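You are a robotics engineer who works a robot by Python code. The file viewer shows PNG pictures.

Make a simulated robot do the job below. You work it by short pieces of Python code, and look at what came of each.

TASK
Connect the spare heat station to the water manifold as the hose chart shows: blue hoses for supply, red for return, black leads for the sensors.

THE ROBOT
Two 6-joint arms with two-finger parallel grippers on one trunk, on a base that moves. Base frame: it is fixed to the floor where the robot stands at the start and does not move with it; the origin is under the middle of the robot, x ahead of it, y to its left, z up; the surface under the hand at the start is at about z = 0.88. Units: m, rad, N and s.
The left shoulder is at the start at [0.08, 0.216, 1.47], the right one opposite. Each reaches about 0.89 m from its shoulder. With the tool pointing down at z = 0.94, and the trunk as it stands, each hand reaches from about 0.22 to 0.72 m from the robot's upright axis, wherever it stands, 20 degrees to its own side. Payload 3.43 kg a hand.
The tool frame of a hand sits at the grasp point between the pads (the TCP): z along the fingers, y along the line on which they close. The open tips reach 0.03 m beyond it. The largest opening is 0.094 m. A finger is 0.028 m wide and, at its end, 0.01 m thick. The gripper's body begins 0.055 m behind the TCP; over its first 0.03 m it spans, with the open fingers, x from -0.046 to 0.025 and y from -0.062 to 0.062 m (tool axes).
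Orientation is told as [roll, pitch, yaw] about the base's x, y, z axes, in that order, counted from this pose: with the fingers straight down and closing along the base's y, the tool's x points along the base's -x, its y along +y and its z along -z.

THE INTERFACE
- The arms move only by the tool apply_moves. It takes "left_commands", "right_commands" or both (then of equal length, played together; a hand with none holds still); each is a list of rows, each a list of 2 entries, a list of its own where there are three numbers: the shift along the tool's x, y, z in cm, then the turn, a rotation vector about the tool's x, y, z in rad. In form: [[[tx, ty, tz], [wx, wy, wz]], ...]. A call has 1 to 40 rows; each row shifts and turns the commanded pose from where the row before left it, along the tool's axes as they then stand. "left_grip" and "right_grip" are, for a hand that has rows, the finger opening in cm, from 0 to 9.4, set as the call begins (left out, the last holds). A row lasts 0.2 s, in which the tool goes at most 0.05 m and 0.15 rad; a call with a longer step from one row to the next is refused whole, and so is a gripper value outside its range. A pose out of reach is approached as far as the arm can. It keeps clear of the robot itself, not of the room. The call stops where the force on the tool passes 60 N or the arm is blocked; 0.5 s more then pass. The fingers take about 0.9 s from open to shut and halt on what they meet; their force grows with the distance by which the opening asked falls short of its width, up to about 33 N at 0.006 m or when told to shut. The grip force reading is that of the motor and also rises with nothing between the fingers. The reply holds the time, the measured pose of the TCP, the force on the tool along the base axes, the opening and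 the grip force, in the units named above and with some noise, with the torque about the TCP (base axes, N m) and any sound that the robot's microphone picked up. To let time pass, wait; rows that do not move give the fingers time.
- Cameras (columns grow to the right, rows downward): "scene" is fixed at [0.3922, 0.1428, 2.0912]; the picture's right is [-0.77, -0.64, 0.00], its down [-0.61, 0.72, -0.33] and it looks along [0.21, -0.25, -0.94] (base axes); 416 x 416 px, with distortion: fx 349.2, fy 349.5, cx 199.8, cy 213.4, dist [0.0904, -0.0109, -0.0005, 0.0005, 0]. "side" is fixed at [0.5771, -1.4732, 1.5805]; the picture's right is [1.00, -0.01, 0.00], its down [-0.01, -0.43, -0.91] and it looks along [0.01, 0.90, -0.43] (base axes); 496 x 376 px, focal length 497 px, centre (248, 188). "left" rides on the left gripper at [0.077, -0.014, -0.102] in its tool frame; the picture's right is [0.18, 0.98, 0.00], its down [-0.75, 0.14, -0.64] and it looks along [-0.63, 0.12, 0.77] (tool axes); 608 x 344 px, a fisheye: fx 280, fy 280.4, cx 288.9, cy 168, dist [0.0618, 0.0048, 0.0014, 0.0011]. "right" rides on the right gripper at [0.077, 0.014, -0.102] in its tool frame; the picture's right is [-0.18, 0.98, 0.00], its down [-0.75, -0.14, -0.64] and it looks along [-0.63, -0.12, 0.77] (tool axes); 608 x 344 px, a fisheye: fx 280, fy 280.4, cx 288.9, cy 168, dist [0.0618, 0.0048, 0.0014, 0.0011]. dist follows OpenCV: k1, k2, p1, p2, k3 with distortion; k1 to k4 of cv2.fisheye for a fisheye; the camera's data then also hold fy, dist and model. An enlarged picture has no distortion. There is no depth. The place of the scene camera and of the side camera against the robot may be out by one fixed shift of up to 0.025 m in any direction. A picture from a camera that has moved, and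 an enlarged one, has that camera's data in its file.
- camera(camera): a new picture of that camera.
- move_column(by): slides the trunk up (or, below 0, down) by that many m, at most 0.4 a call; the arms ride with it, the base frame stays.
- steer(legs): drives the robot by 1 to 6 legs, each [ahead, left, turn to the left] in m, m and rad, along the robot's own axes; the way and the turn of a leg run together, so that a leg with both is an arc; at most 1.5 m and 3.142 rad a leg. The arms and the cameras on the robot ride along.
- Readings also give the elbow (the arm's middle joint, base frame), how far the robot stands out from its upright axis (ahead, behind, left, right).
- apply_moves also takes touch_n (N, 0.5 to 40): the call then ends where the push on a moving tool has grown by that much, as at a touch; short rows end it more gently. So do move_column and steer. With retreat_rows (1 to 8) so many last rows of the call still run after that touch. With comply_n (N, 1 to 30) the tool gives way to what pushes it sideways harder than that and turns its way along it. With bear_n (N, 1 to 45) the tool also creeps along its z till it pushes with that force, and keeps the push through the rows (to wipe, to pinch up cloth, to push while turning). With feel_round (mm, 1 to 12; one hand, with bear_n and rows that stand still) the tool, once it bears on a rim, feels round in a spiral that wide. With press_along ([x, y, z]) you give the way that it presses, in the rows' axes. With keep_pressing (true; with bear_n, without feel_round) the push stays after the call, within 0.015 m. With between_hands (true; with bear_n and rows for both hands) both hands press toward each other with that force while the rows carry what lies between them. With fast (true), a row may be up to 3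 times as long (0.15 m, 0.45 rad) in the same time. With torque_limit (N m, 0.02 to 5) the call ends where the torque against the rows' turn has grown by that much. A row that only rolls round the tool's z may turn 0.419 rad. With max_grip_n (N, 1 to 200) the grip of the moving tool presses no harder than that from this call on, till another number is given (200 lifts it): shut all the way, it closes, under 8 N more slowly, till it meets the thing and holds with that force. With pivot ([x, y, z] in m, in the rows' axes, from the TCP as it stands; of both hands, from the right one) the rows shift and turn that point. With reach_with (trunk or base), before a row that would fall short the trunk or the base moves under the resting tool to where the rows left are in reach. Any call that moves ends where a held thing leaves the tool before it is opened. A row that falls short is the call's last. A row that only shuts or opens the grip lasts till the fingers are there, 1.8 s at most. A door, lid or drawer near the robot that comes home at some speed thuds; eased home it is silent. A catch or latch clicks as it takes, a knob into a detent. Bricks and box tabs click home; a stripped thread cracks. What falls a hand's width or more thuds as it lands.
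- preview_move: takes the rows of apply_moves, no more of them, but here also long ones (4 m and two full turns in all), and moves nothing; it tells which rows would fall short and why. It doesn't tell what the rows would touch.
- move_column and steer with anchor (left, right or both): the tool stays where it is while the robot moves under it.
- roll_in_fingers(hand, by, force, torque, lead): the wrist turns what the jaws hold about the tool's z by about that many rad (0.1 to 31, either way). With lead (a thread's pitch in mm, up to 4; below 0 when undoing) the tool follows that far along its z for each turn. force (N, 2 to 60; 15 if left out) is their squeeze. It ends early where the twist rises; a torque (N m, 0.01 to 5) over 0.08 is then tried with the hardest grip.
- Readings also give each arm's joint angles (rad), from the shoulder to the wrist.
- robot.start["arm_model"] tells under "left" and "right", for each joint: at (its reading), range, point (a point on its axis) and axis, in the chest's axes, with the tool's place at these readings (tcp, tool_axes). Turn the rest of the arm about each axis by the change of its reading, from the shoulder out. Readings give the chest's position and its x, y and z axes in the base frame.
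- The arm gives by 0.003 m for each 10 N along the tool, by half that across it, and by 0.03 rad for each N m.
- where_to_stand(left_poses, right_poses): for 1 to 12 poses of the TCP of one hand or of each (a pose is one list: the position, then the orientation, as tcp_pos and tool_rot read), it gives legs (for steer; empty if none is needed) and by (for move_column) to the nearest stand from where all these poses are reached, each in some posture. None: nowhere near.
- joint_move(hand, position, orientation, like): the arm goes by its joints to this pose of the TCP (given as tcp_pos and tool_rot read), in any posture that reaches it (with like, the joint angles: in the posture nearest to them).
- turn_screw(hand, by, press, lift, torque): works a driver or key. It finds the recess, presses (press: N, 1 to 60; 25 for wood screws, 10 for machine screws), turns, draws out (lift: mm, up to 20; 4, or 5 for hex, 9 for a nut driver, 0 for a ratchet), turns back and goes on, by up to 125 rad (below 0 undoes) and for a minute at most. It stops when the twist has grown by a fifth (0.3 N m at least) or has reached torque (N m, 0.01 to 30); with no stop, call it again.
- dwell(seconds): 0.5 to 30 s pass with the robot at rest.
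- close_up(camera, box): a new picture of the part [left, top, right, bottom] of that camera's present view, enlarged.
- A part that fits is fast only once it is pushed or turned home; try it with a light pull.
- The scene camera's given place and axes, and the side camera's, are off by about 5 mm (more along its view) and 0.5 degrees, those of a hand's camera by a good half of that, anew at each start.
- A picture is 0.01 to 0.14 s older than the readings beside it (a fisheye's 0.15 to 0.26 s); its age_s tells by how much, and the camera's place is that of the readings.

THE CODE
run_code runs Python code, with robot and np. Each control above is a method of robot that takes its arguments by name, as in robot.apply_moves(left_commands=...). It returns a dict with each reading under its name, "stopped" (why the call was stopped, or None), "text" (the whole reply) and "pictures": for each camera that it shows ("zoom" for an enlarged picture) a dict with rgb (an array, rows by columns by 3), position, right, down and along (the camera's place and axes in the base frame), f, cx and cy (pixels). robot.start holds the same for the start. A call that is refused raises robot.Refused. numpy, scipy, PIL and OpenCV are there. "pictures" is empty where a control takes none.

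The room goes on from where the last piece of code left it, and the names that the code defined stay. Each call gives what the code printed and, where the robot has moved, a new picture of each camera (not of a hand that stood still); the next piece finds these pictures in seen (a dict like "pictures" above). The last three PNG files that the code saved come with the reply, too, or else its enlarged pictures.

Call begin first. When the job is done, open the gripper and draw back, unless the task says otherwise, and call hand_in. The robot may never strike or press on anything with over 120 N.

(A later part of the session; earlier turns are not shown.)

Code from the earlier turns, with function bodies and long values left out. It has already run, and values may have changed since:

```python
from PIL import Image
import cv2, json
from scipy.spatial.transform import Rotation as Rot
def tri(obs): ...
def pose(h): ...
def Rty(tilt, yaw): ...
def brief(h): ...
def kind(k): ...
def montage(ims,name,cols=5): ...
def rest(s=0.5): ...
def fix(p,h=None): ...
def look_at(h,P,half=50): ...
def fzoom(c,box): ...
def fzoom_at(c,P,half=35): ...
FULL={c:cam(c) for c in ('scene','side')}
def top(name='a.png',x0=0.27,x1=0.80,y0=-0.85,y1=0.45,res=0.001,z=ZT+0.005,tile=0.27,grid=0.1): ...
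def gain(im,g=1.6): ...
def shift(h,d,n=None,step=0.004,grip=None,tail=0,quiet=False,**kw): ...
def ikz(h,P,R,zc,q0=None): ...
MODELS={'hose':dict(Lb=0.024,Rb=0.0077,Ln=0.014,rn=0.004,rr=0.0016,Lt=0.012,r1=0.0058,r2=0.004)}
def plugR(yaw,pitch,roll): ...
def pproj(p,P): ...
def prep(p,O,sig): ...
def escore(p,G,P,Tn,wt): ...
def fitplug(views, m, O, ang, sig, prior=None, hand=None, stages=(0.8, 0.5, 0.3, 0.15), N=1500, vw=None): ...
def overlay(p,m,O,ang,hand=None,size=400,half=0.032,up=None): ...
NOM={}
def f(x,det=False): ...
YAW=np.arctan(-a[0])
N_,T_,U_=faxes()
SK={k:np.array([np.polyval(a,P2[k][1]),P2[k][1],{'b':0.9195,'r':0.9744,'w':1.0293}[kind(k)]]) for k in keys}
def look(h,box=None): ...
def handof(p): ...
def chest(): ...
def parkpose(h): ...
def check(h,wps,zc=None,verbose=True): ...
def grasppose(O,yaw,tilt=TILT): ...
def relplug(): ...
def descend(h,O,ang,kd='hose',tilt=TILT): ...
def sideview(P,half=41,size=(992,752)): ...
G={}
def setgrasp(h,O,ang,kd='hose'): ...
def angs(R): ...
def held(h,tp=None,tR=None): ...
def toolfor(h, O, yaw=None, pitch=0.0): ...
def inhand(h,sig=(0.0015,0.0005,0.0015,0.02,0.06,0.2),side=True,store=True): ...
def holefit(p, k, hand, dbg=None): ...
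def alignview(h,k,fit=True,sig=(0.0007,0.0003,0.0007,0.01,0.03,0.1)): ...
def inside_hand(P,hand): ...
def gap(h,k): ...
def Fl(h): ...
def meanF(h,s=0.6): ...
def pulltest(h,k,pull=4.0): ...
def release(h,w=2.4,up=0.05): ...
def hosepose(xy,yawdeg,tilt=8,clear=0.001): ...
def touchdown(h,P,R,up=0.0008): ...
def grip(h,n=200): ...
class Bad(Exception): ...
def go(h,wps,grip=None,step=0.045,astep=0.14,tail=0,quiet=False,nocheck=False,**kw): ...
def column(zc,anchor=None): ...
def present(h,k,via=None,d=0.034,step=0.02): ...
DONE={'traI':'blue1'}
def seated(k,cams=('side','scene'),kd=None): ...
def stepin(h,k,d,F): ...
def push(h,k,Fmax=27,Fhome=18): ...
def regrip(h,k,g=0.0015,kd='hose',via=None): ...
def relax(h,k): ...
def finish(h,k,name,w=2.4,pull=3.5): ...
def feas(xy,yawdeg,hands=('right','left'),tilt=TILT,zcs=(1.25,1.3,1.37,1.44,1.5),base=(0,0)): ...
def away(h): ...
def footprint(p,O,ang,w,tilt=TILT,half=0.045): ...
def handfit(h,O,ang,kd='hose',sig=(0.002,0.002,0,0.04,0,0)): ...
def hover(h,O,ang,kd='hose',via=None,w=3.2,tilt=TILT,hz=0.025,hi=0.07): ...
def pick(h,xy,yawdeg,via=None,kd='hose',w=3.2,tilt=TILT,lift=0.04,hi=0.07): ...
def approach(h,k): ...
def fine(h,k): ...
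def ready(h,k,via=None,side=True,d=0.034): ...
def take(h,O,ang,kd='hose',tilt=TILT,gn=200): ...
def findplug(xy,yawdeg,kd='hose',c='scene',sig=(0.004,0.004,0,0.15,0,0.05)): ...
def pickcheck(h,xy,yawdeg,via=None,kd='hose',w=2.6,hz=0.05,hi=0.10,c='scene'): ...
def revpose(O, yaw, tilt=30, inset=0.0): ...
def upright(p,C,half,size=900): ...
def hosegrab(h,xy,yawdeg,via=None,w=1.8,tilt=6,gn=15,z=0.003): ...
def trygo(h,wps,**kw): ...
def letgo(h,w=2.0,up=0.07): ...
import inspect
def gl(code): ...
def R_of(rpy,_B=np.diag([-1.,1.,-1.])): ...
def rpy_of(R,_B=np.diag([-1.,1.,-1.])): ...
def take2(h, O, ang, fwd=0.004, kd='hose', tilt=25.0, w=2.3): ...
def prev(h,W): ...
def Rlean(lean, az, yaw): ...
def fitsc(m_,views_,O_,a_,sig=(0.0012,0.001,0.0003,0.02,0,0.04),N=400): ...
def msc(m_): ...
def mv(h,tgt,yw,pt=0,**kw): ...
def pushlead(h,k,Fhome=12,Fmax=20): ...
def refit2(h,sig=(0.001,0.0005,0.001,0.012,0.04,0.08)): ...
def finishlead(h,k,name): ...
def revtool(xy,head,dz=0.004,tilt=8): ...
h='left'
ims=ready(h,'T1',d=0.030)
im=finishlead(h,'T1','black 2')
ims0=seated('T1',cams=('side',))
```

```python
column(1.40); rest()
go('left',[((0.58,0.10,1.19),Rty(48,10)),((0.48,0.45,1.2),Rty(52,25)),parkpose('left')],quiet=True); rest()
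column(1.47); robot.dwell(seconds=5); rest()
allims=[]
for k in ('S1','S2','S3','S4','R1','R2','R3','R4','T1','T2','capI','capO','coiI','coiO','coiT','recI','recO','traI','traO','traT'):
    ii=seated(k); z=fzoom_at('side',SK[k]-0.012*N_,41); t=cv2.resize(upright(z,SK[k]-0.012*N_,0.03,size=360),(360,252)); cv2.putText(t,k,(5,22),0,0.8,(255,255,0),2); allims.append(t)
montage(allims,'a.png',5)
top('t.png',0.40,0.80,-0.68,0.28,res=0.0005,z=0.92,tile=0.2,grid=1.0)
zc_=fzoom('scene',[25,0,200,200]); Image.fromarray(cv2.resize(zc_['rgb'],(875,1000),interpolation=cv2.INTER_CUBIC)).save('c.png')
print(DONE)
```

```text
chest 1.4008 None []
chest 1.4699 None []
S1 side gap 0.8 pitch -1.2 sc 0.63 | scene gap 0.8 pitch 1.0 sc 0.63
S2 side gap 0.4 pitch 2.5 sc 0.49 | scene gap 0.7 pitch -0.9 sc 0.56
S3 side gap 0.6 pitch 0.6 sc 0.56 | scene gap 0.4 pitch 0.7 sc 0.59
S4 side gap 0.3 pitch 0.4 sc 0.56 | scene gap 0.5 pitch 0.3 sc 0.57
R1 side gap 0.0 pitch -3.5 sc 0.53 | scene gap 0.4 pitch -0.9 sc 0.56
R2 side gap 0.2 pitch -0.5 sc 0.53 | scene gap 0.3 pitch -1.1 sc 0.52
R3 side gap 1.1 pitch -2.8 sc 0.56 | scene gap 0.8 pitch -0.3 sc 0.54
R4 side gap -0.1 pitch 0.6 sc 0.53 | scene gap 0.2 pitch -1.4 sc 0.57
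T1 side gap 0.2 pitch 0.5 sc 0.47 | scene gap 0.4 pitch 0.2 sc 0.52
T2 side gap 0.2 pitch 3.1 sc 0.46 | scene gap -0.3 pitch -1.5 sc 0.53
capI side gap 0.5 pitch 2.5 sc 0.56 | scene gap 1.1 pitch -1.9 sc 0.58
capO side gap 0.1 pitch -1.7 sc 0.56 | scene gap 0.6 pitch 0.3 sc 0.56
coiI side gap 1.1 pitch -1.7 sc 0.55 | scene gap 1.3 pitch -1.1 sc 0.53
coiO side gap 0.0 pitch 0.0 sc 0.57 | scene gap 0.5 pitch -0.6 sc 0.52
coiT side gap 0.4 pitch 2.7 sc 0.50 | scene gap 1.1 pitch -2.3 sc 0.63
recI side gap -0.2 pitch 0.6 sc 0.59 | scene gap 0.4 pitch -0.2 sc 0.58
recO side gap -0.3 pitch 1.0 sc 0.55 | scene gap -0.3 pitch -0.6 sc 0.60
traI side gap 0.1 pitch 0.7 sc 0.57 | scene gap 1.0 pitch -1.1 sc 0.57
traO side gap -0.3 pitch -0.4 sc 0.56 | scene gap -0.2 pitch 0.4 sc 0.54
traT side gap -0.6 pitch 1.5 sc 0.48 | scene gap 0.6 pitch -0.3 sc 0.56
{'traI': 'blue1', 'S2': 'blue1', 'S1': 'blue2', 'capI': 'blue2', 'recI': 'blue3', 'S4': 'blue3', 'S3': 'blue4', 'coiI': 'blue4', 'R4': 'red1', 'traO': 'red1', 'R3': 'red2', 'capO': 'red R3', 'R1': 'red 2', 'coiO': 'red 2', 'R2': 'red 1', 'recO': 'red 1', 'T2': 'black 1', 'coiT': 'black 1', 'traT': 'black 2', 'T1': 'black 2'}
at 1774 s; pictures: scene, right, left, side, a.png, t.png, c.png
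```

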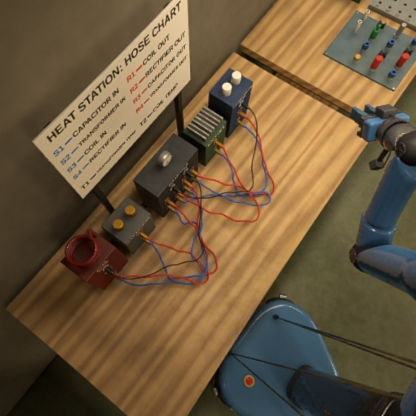

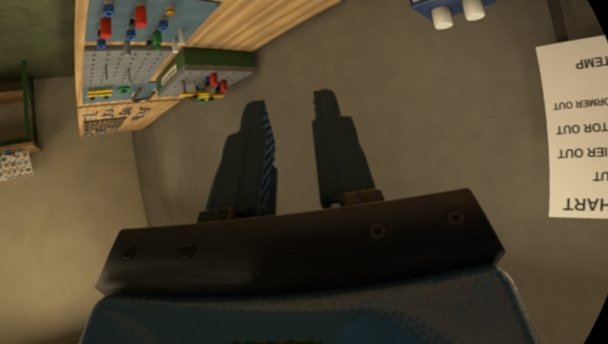

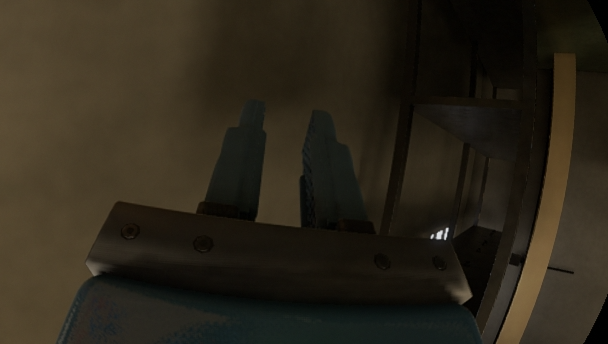

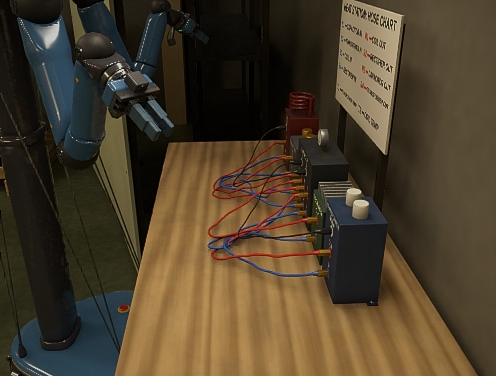

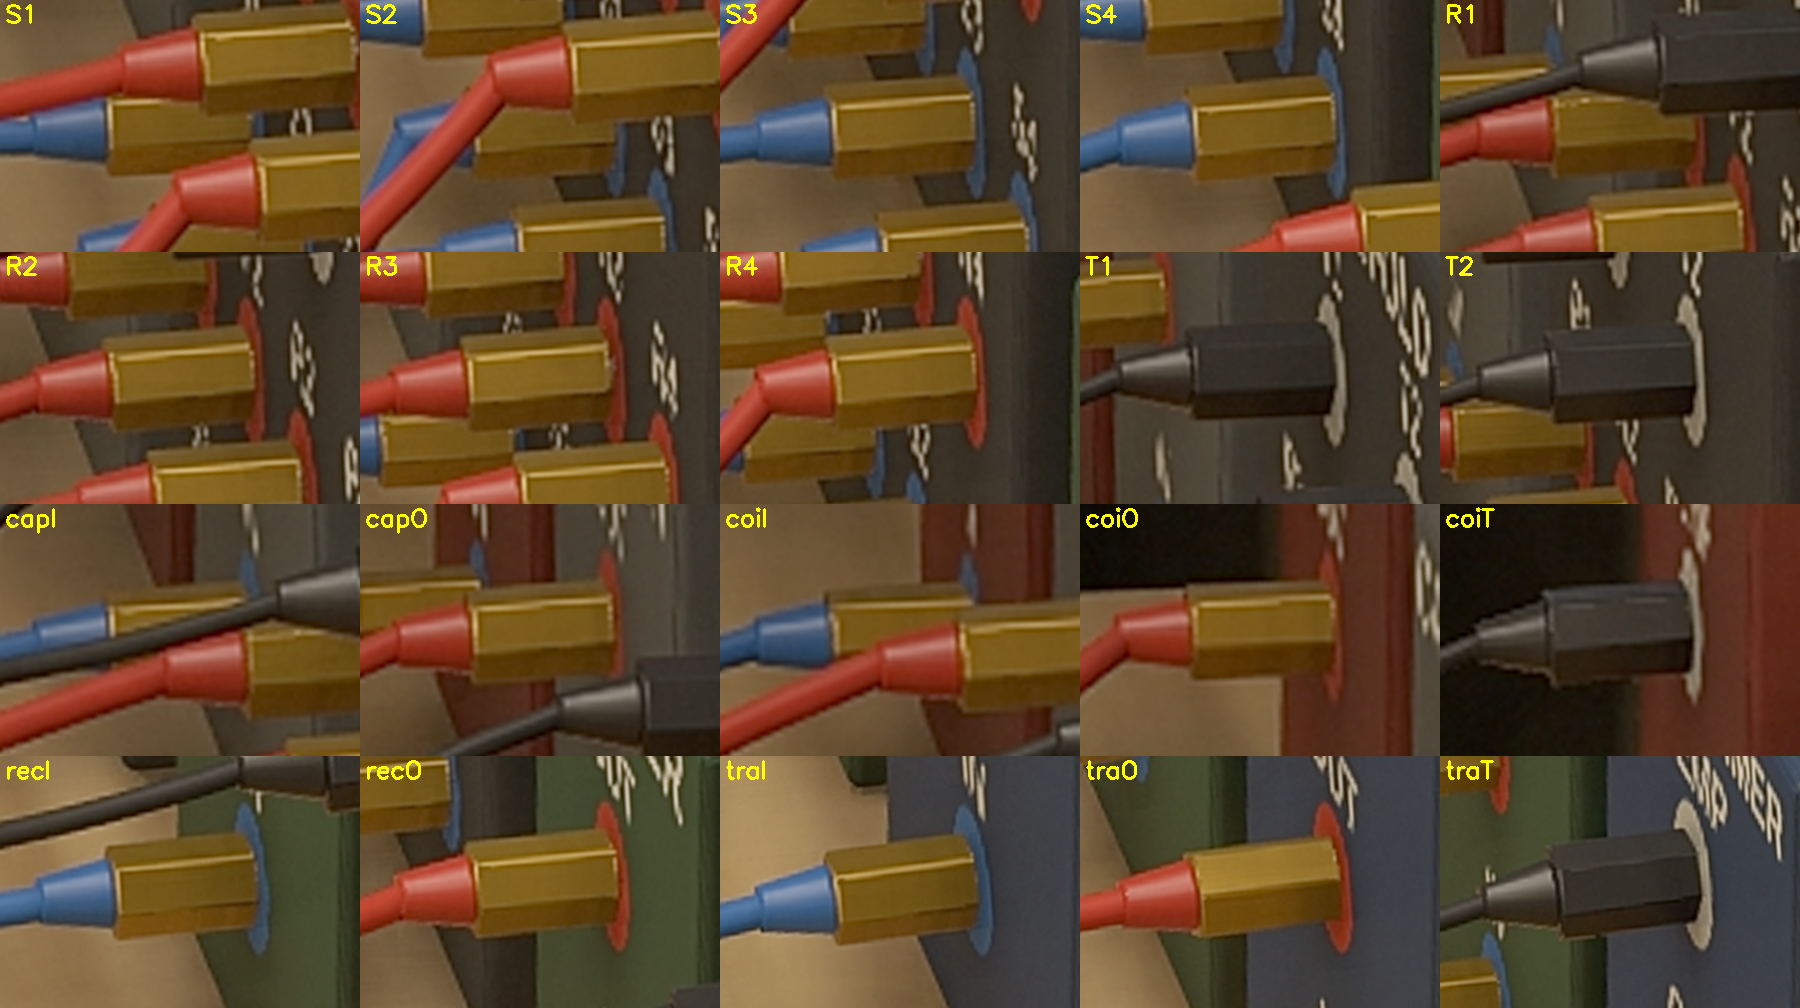

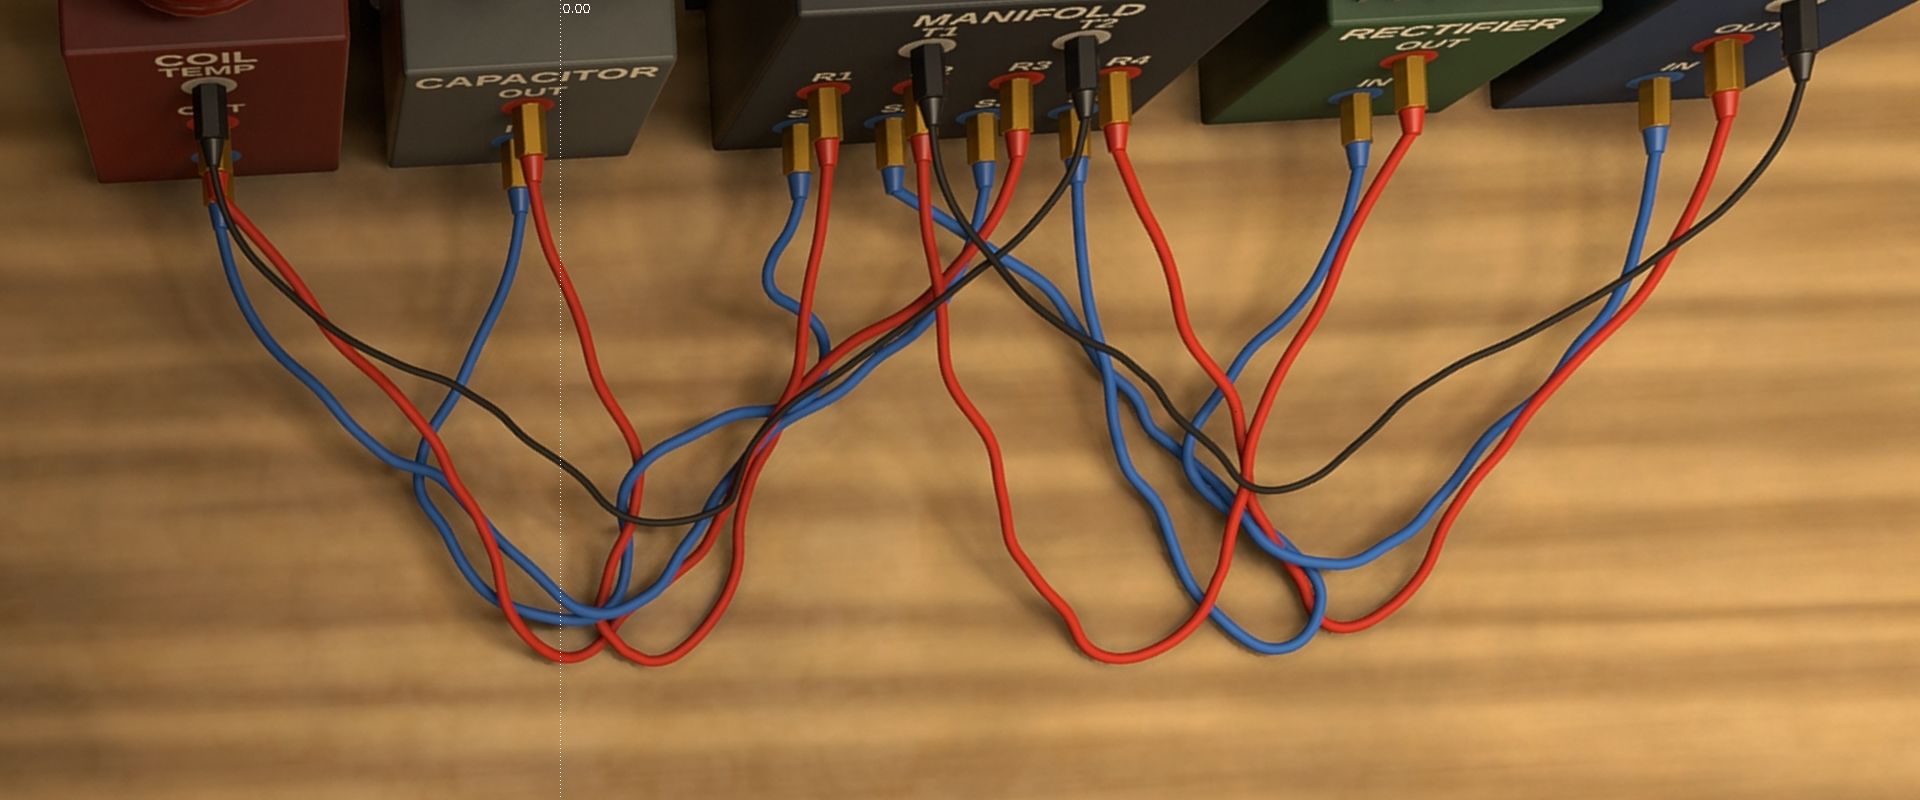

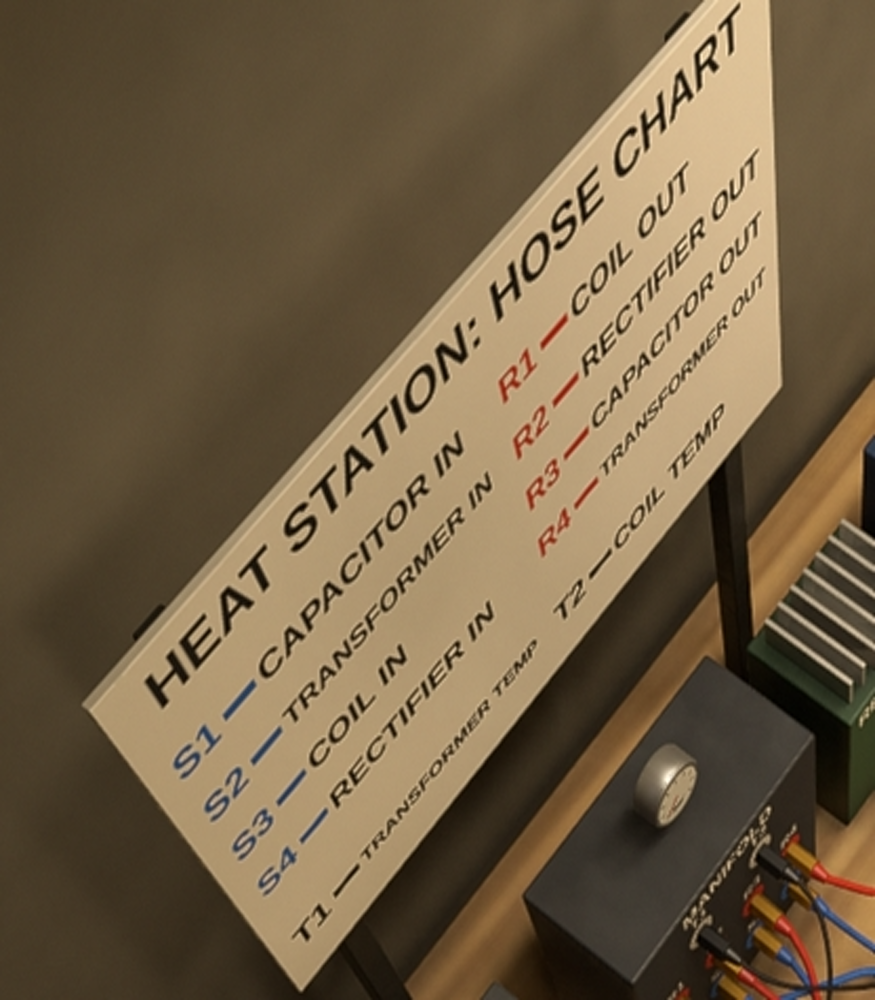

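```python
WR=[((0.55,-0.45,1.25),Rty(45,30)),((0.66,-0.38,1.20),Rty(30,75)),((0.728,-0.345,1.175),Rty(25,93))]
WL=[((0.55,0.42,1.18),Rty(48,-20)),((0.66,0.34,1.08),Rty(45,-70)),((0.700,0.31,1.05),Rty(45,-87))]
check('right',WR); prev('right',WR); check('left',WL); prev('left',WL)
for hh,W_ in (('right',WR),('left',WL)):
    P_,R_=W_[-1]; c_=np.array(P_)+R_@NOM[hh][0]; print(hh,'camera',c_.round(3),'in front of face by %.1f mm'%((SK['R3']-c_)@N_*1000))
# how far back the chart board stands
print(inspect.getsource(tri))
fs=fix(FULL['scene'],'scene'); fi=fix(FULL['side'],'side')
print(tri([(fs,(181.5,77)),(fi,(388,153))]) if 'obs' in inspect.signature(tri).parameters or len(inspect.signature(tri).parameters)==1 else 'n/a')
```

```text
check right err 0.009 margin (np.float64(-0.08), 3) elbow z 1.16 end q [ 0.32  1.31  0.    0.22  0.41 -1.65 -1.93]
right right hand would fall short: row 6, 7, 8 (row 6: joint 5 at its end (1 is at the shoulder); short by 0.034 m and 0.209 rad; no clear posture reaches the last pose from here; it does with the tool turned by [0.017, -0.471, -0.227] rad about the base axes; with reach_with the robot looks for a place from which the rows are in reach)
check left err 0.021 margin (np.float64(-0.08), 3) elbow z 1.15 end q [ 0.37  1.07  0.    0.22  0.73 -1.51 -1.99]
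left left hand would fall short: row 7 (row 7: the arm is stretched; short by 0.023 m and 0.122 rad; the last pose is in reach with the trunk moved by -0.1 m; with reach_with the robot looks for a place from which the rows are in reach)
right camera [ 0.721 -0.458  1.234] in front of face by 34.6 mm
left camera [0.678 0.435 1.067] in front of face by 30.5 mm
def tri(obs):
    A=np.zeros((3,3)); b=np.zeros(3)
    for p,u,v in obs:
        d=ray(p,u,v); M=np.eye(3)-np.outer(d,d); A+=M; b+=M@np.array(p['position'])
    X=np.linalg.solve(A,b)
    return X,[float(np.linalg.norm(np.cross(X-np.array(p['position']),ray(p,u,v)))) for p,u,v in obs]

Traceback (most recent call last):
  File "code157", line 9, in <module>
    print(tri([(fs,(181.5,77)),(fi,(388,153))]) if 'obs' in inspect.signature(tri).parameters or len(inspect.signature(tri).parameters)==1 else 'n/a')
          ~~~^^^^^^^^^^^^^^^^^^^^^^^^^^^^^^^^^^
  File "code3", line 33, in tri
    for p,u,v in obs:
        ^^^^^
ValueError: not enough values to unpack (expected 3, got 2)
at 1774 s; pictures: scene, side
```

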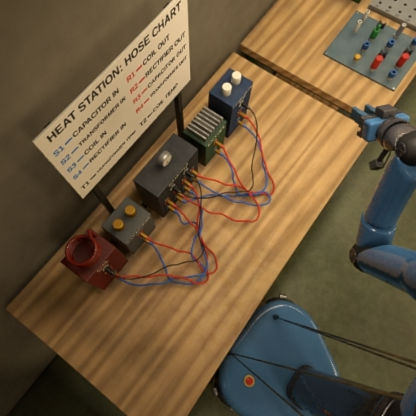

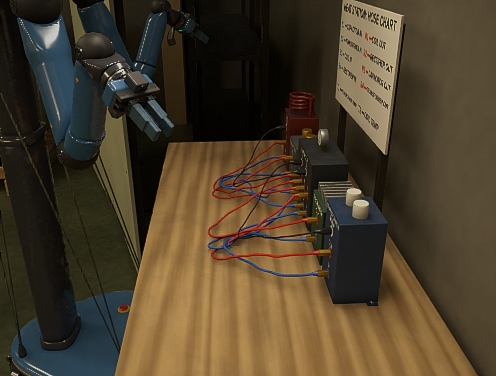

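```python
def slant(k,t,phi,s0=0.0055,a0=-0.008):
    tr=np.radians(t); s=s0+0.0295*np.sin(tr)+0.0134*np.cos(tr); a_=a0+0.0295*np.cos(tr)+0.0134*np.sin(tr)
    Q=Rot.from_rotvec(-np.radians(phi)*N_).as_matrix()   # phi>0 leans the hand to the left
    return SK[k]-s*N_+Q@(a_*U_),Q@Rty(t,np.degrees(YAW))
PL,RL=slant('coiI',27,60); PR,RR=slant('R3',45,-40,a0=-0.009)
print(PL,RL[:,2].round(2),PR,RR[:,2].round(2))
WL=[((0.52,0.42,1.15),Rty(48,-20)),(PL-0.13*RL[:,2]+[0,0,0.04],RL),(PL-0.06*RL[:,2],RL),(PL,RL)]
WR=[((0.50,-0.42,1.20),Rty(50,5)),(PR-0.16*RR[:,2],RR),(PR-0.07*RR[:,2],RR),(PR,RR)]
for zc in (1.35,1.40,1.47):
    check('left',WL,zc=zc); check('right',WR,zc=zc)
prev('left',WL); prev('right',WR)
for P_,R_ in ((PL,RL),(PR,RR)):
    cs=np.array([P_+R_@[x_,y_,z_] for x_ in (-0.046,0.025) for y_ in (-0.062,0.062) for z_ in (-0.055,-0.085)])
    print('lowest body corner %.3f'%cs[:,2].min(),'nearest the face %.1f mm'%(((SK['R3']-cs)@N_).min()*1000))
```

```text
[0.6904 0.1902 0.9317] [ 0.49 -0.75 -0.45] [ 0.7072 -0.2265  0.9907] [ 0.68  0.49 -0.54]
check left err 0.000 margin (np.float64(0.06), 5) elbow z 1.03 end q [ 0.25  0.5   0.    1.1   1.08 -1.28 -0.07]
check right err 0.000 margin (np.float64(0.0), 5) elbow z 1.02 end q [ 0.22  0.44  0.    1.45  0.74 -1.2   0.  ]
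check left err 0.000 margin (np.float64(0.17), 5) elbow z 1.07 end q [ 0.25  0.54  0.    0.88  1.13 -1.2  -0.25]
check right err 0.000 margin (np.float64(0.13), 5) elbow z 1.06 end q [ 0.22  0.42  0.    1.32  0.79 -1.1  -0.11]
check left err 0.005 margin (np.float64(-0.08), 3) elbow z 1.14 end q [ 0.24  0.76  0.    0.22  1.33 -1.04 -0.7 ]
check right err 0.000 margin (np.float64(0.16), 3) elbow z 1.14 end q [ 0.22  0.43  0.    1.08  0.89 -0.94 -0.31]
left left hand would fall short: row 8 (row 8: the arm is stretched; short by 0.009 m and 0.0 rad; the last pose is in reach with the trunk moved by -0.1 m; with reach_with the robot looks for a place from which the rows are in reach)
right every row is in reach
lowest body corner 0.897 nearest the face 14.8 mm
lowest body corner 0.967 nearest the face 42.2 mm
at 1774 s; pictures: scene, side
```

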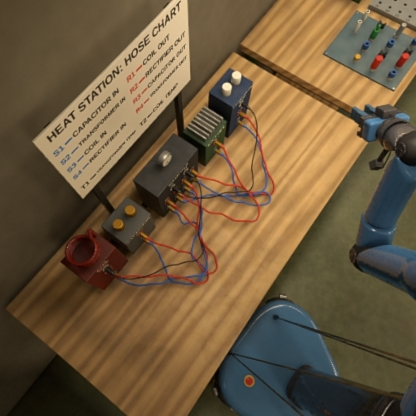

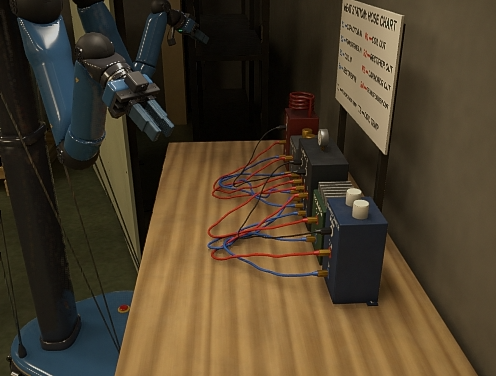

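```python
column(1.39); rest()
h='left'
go(h,WL[:3],grip=2.4,step=0.03); rest()
def relgap(h,ks,half=60):
    out=[]; ims=[]
    for k in ks:
        m=MODELS['lead' if kind(k)=='w' else 'hose']; p=look_at(h,SK[k]-0.012*N_,half)
        O,a,sc=max((fitplug([p],dict(m,Ln=0.0022,rr=0.0002,rn=0.0003),SK[k].copy(),(YAW,0,ro),(0.0015,0.001,0.001,0.01,0.02,0.25),hand=handof(p),stages=(0.8,0.5,0.3,0.15),N=1500) for ro in (0,0.5)),key=lambda r:r[2])
        print(k,'gap %.1f left %.1f up %.1f roll %.0f sc %.2f'%((SK[k]-O)@N_*1000,(O-SK[k])@T_*1000,(O-SK[k])[2]*1000,np.degrees(a[2]),sc)); out.append((O,p))
        ims.append(cv2.resize(upright(p,SK[k]-0.012*N_,0.03,size=700),(700,490)))
    return out,ims
o_,ims=relgap(h,('coiI','coiO'))
montage(ims,'a.png',2)
```

```text
chest 1.3924 None []
left pos [0.6586 0.2333 0.9596] rpy(deg) [-62.7 -12.9  26.9] F [0.4, -0.3, 0.5] w 0.0234 gf 0.0 | err mm [-2.2 -1.7  1.2]
coiI gap 0.3 left -0.4 up 1.0 roll -0 sc 0.78
coiO gap 0.2 left -0.7 up 1.3 roll -0 sc 0.72
at 1781 s; pictures: scene, right, left, side, a.png
```

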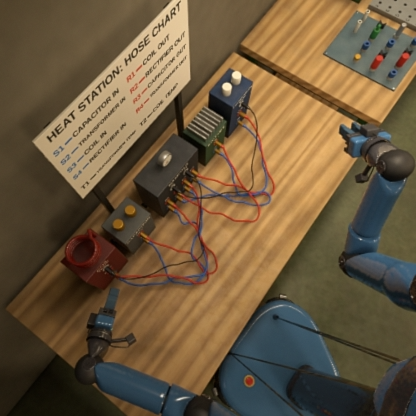

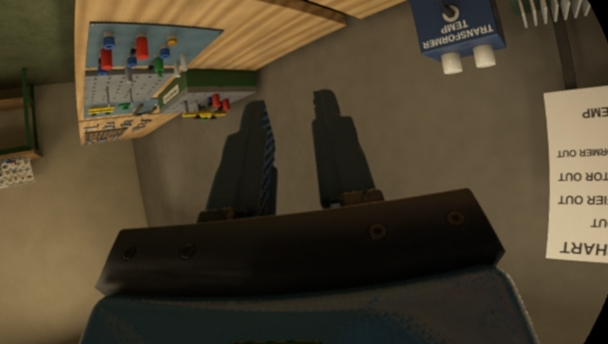

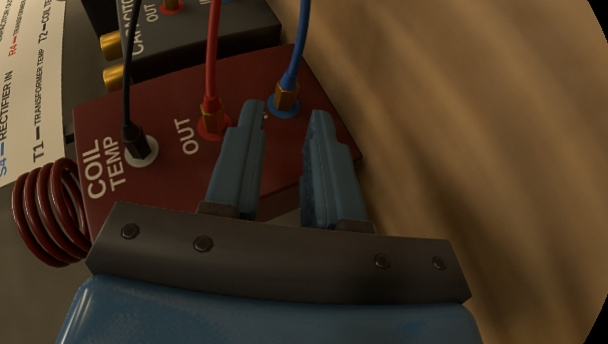

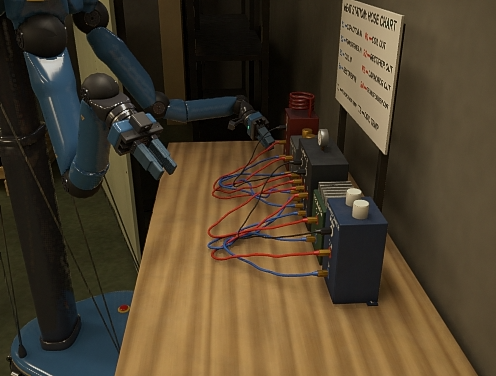

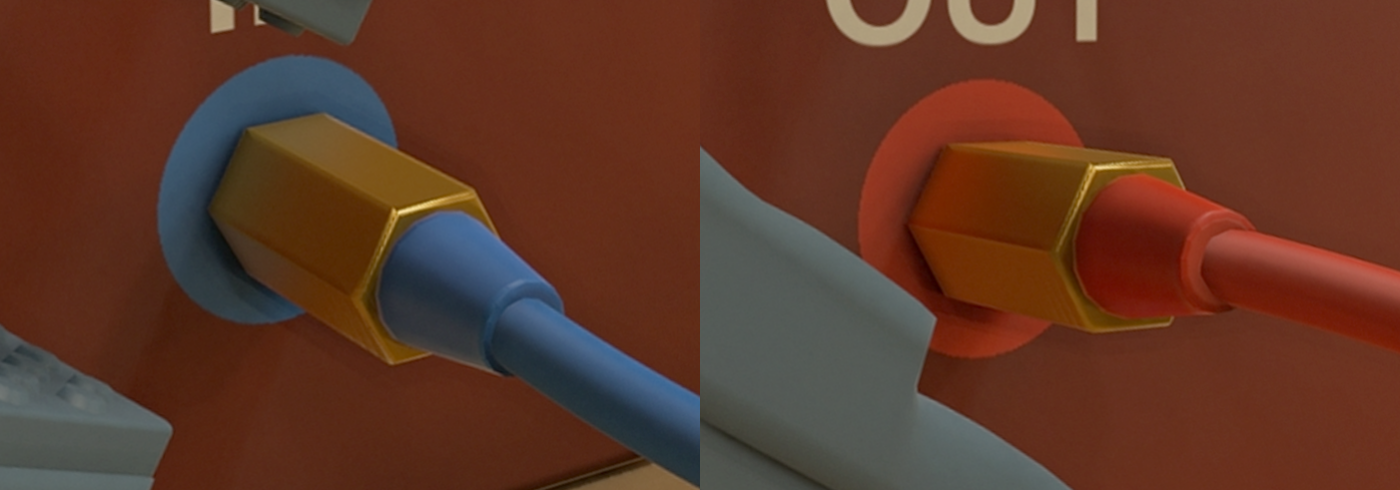

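```python
go(h,[WL[1]],quiet=True,step=0.02)
go(h,[((0.58,0.20,1.12),Rty(38,-35))],quiet=True,step=0.03); rest()
o_,ims=relgap(h,('capI','capO'),51)
go(h,[((0.50,0.42,1.18),Rty(50,0)),parkpose(h)],quiet=True); rest()
h='right'
go(h,[WR[0],WR[1],(PR-0.11*RR[:,2],RR)],grip=2.1,step=0.03); rest()
o2_,ims2=relgap(h,('R3','R4','R2','S1'),51)
montage([cv2.resize(i,(640,448)) for i in ims+ims2],'a.png',3)
```

```text
capI gap 1.5 left -1.2 up 0.4 roll -1 sc 0.78
capO gap 1.7 left -1.3 up 0.6 roll -1 sc 0.74
right pos [ 0.633  -0.2822  1.0497] rpy(deg) [ 49.9 -32.8 -30.1] F [0.4, 0.4, 0.3] w 0.0204 gf 0.0 | err mm [ 0.8 -1.7 -0.6]
R3 gap 2.2 left 1.9 up -0.3 roll 4 sc 0.73
R4 gap 0.9 left 1.6 up -1.0 roll 0 sc 0.64
R2 gap 2.0 left 1.2 up -0.2 roll -2 sc 0.61
S1 gap -0.0 left 0.0 up 0.0 roll 0 sc 0.00
at 1793 s; pictures: scene, right, left, side, a.png
```

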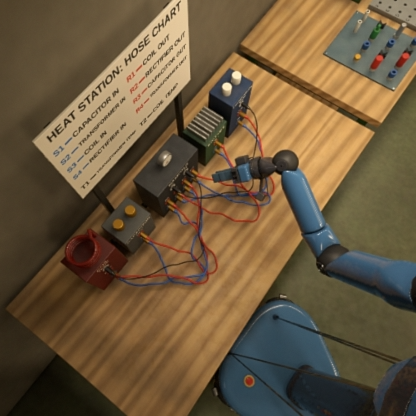

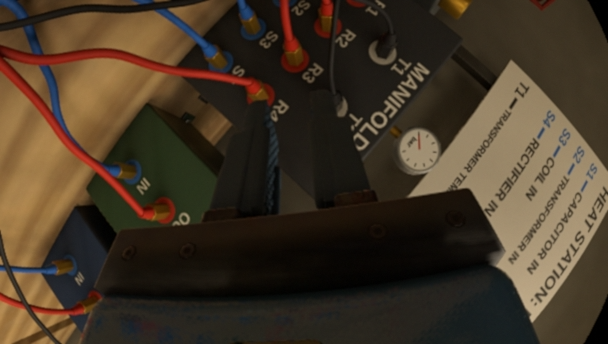

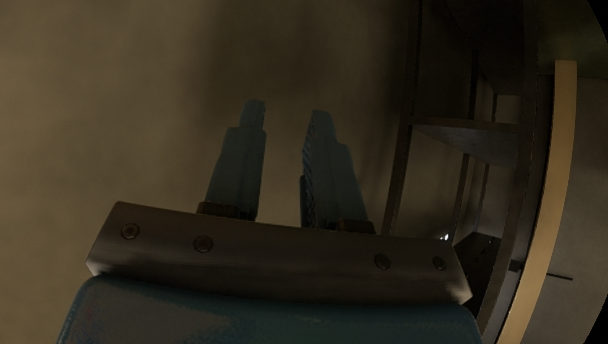

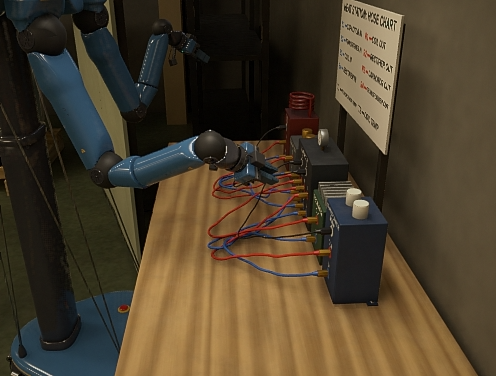

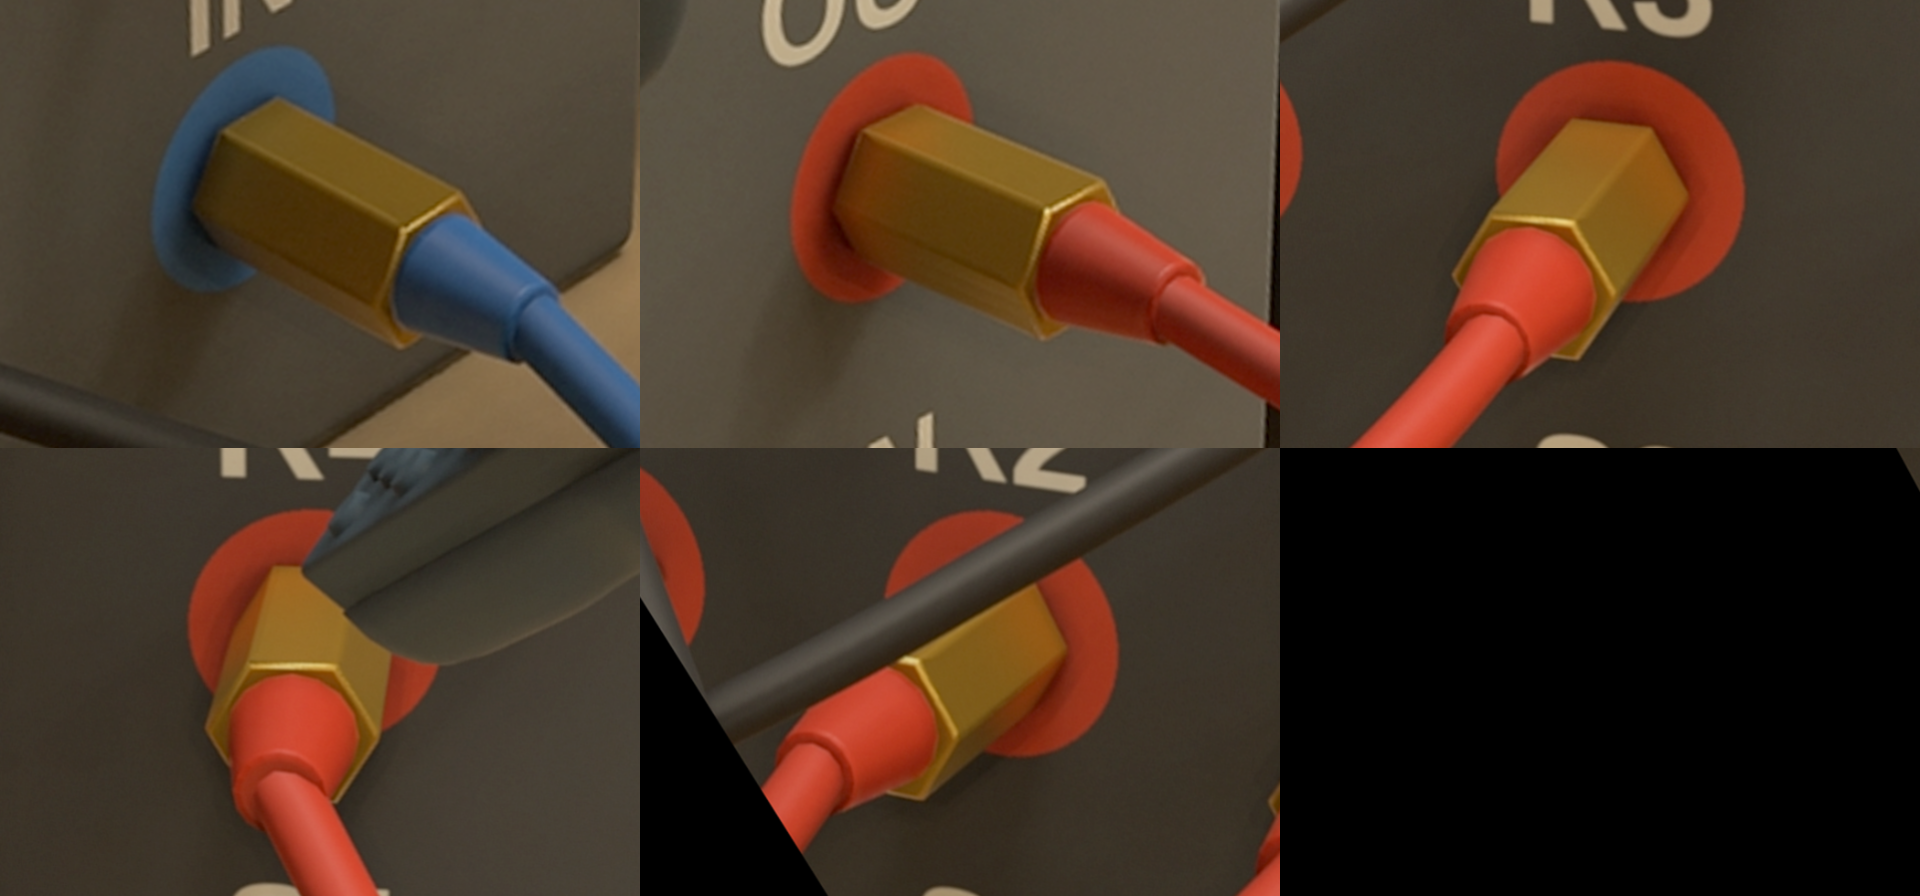

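```python
h='right'
go(h,[(PR-0.05*RR[:,2],RR)],step=0.006,touch_n=4); rest()
o_,ims=relgap(h,('R3',),51); O_,p_=o_[0]
d_=(O_-SK['R3'])+0.001*N_; d_=d_-(d_@N_)*N_*0.5
print('correction',(d_*1000).round(1),'plug in tool',(p_['tR'].T@(O_-p_['tp'])*1000).round(1))
go(h,[(PR+d_-0.022*RR[:,2],RR)],step=0.004,touch_n=4); rest()
o_,ims2=relgap(h,('R3',),51); O_,p_=o_[0]; print('plug in tool',(p_['tR'].T@(O_-p_['tp'])*1000).round(1),meanF(h))
p=look_at(h,SK['R3']-0.02*N_,120)
montage([cv2.resize(gain(p['rgb'][::-1,::-1],1.5),(760,760)),sideview(SK['R3']-0.04*N_+[0,0,0.02],41,size=(1002,760))[0]],'a.png',2) if False else None
Image.fromarray(cv2.resize(gain(p['rgb'][::-1,::-1],1.5),(800,800))).save('a.png')
Image.fromarray(sideview(SK['R3']-0.04*N_+[0,0,0.02],41)[0]).save('s.png')
```

```text
right pos [ 0.6744 -0.2507  1.0175] rpy(deg) [ 49.9 -32.7 -29.7] F [0.0, -0.8, 0.7] w 0.0204 gf 0.1 | err mm [ 1.3  0.4 -0.3]
R3 gap 1.1 left 1.4 up -0.2 roll 2 sc 0.74
correction [-0.1  1.4 -0.2] plug in tool [-7.3 -0.1 89.7]
right pos [ 0.6926 -0.2348  1.0026] rpy(deg) [ 50.  -32.7 -29.7] F [-1.3, -1.7, 1.5] w 0.0204 gf 0.0 | err mm [0.5 1.2 0.1]
R3 gap 1.1 left 2.9 up -0.5 roll 0 sc 0.74
plug in tool [-8.3 -0.7 62.1] [-1.4 -0.6 -0.2]
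at 1799 s; pictures: scene, right, side, a.png, s.png
```

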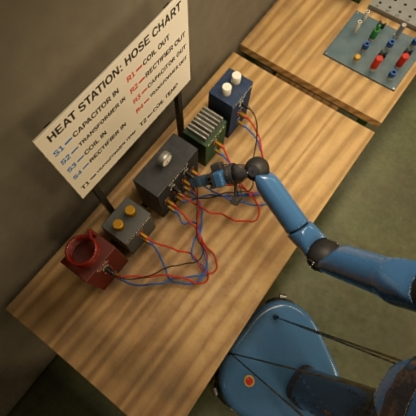

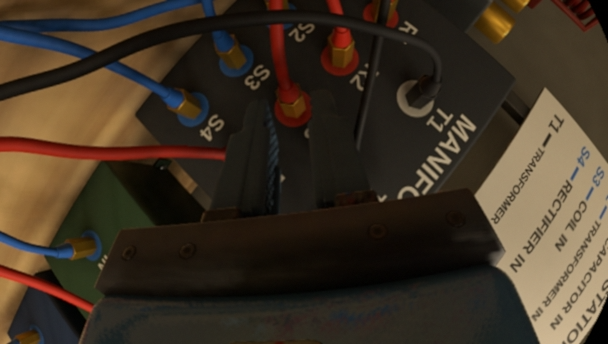

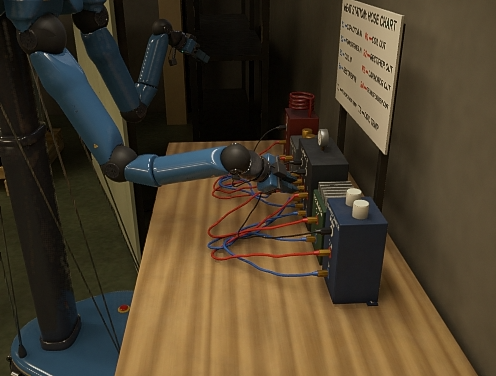

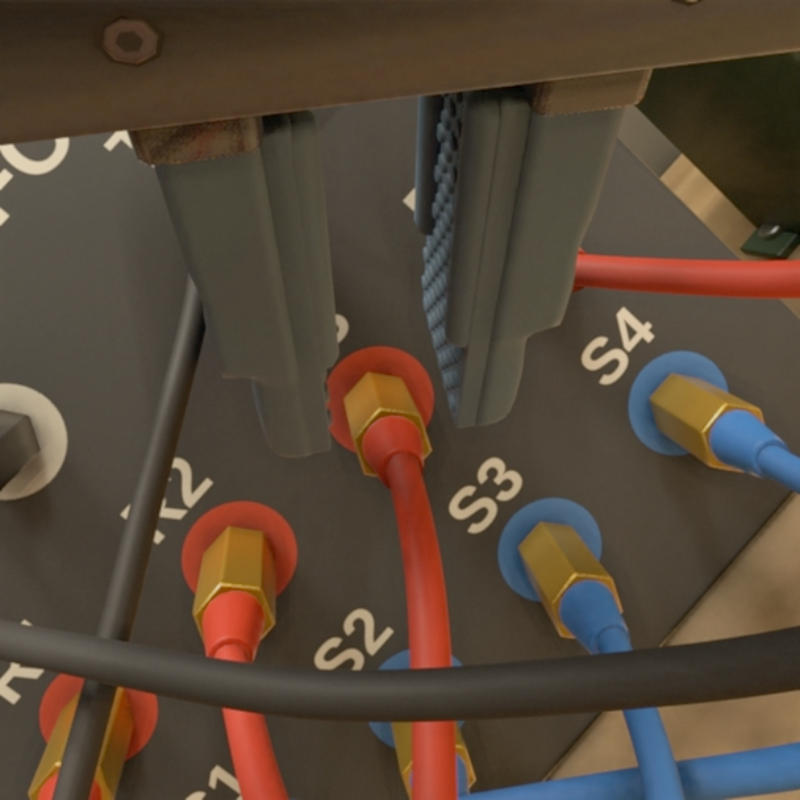

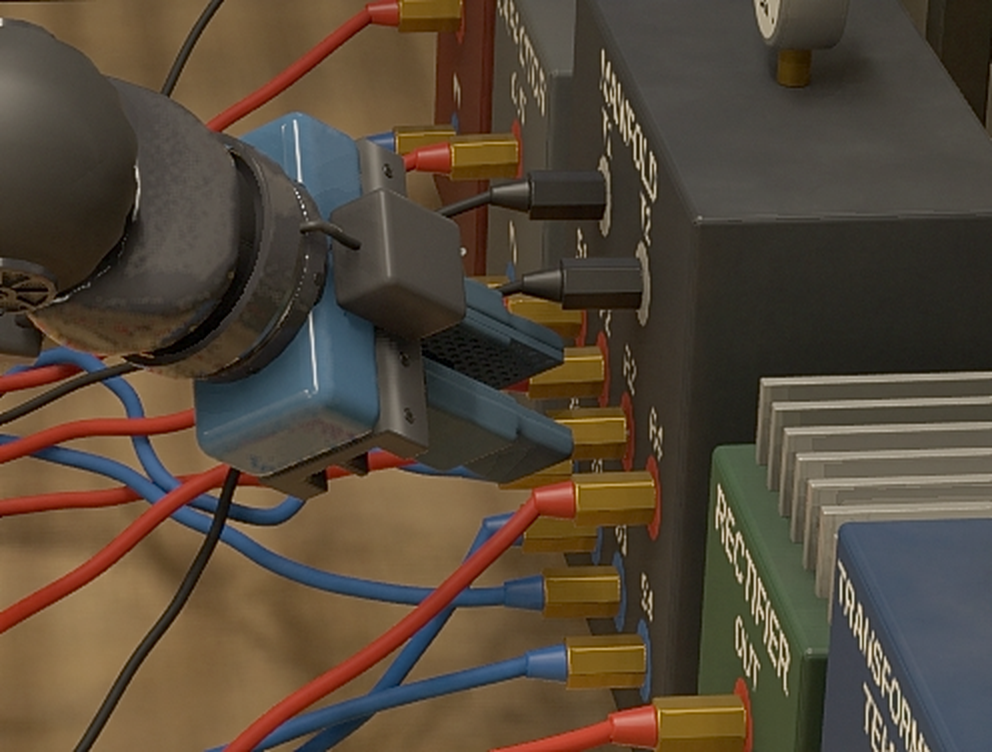

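```python
tp_,tR_=pose(h)
r=shift(h,tR_@np.array([0.001,-0.0005,0.022]),step=0.003,touch_n=4); rest()
o_,ims2=relgap(h,('R3',),51); O_,p_=o_[0]; Ot=p_['tR'].T@(O_-p_['tp']); print('plug in tool',(Ot*1000).round(1),meanF(h))
assert not r['stopped'] and abs(Ot[1])<0.002 and abs(Ot[2]-0.040)<0.004
w=grip(h,200); assert 0.012<w<0.0156
tp_,tR_=pose(h); G[h]=dict(O=tR_.T@(SK['R3']-0.001*N_-tp_),R=tR_.T@plugR(YAW,0,0),kd='hose')
F=meanF(h); print(F)
for i in range(10):
    if F[0]<-20: break
    F,s_=stepin(h,'R3',0.002,F)
ok=pulltest(h,'R3',3.0); print(ok)
shift(h,[0,0,0],n=1,grip=2.1,tail=2,quiet=True); G.pop(h); rest()
tp_,tR_=pose(h); go(h,[(tp_-0.05*tR_[:,2],tR_)],step=0.006,touch_n=5); rest()
o_,ims=relgap(h,('R3','R2'),51)
go(h,[WR[1],WR[0],parkpose(h)],step=0.025,quiet=True); rest()
for k in ('R2','R3','R4','T1','T2'): ii=seated(k)
Image.fromarray(sideview(SK['R3']-0.02*N_,41)[0]).save('s.png')
```

```text
right pos [ 0.707  -0.2235  0.992 ] rpy(deg) [ 50.  -32.7 -29.5] F [0.1, -1.4, 0.3] w 0.0206 gf 0.1 | None []
R3 gap 0.4 left 3.3 up 0.6 roll 0 sc 0.74
plug in tool [-9.6  0.2 41. ] [ 0.1 -0.1  0.5]
right pos [ 0.707  -0.2234  0.9921] rpy(deg) [ 49.8 -32.8 -29.9] F [0.0, 0.4, -0.2] w 0.0134 gf 33.0
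[0.1 0.5 0. ]
  push: gap 0.9 [-4.6 -0.6  0.7] 
  push: gap 0.8 [-7.1 -1.1  0.8] 
  push: gap 1.8 [-11.2   0.3   0. ] 
  push: gap 1.8 [-15.4  -1.    1.3] 
  push: gap 1.7 [-17.9  -1.7   1.9] 
  push: gap 1.6 [-23.7  -1.2   1.7] 
  pull: gap 1.5 [-14.7  -1.5   1.1]
  pull: gap 1.6 [-1.7  0.9  0.7]
  pull: gap 1.6 [-0.7  0.6 -0.3]
  pull: gap 1.7 [ 0.7 -1.7 -1.8]
  pull: gap 1.7 [ 3.7 -0.9 -1.9]
  relaxed: gap 1.7 [ 2.8 -1.1 -0.4]
True
right pos [ 0.6711 -0.2511  1.0181] rpy(deg) [ 49.8 -32.6 -30. ] F [0.3, -0.1, 0.0] w 0.0206 gf 0.1 | err mm [-0.9 -0.3 -0.7]
R3 gap 1.1 left 1.6 up -0.4 roll 9 sc 0.75
R2 gap 1.4 left 0.8 up -0.0 roll 2 sc 0.71
R2 side gap 0.2 pitch -0.5 sc 0.53 | scene gap 0.3 pitch -1.0 sc 0.51
R3 side gap 1.2 pitch -2.7 sc 0.52 | scene gap 0.8 pitch -0.4 sc 0.56
R4 side gap -0.1 pitch 0.5 sc 0.52 | scene gap 0.1 pitch -0.7 sc 0.56
T1 side gap 0.1 pitch 0.2 sc 0.46 | scene gap 0.5 pitch 0.5 sc 0.52
T2 side gap 0.7 pitch 0.6 sc 0.45 | scene gap 0.3 pitch 2.0 sc 0.52
at 1830 s; pictures: scene, right, side, s.png
```

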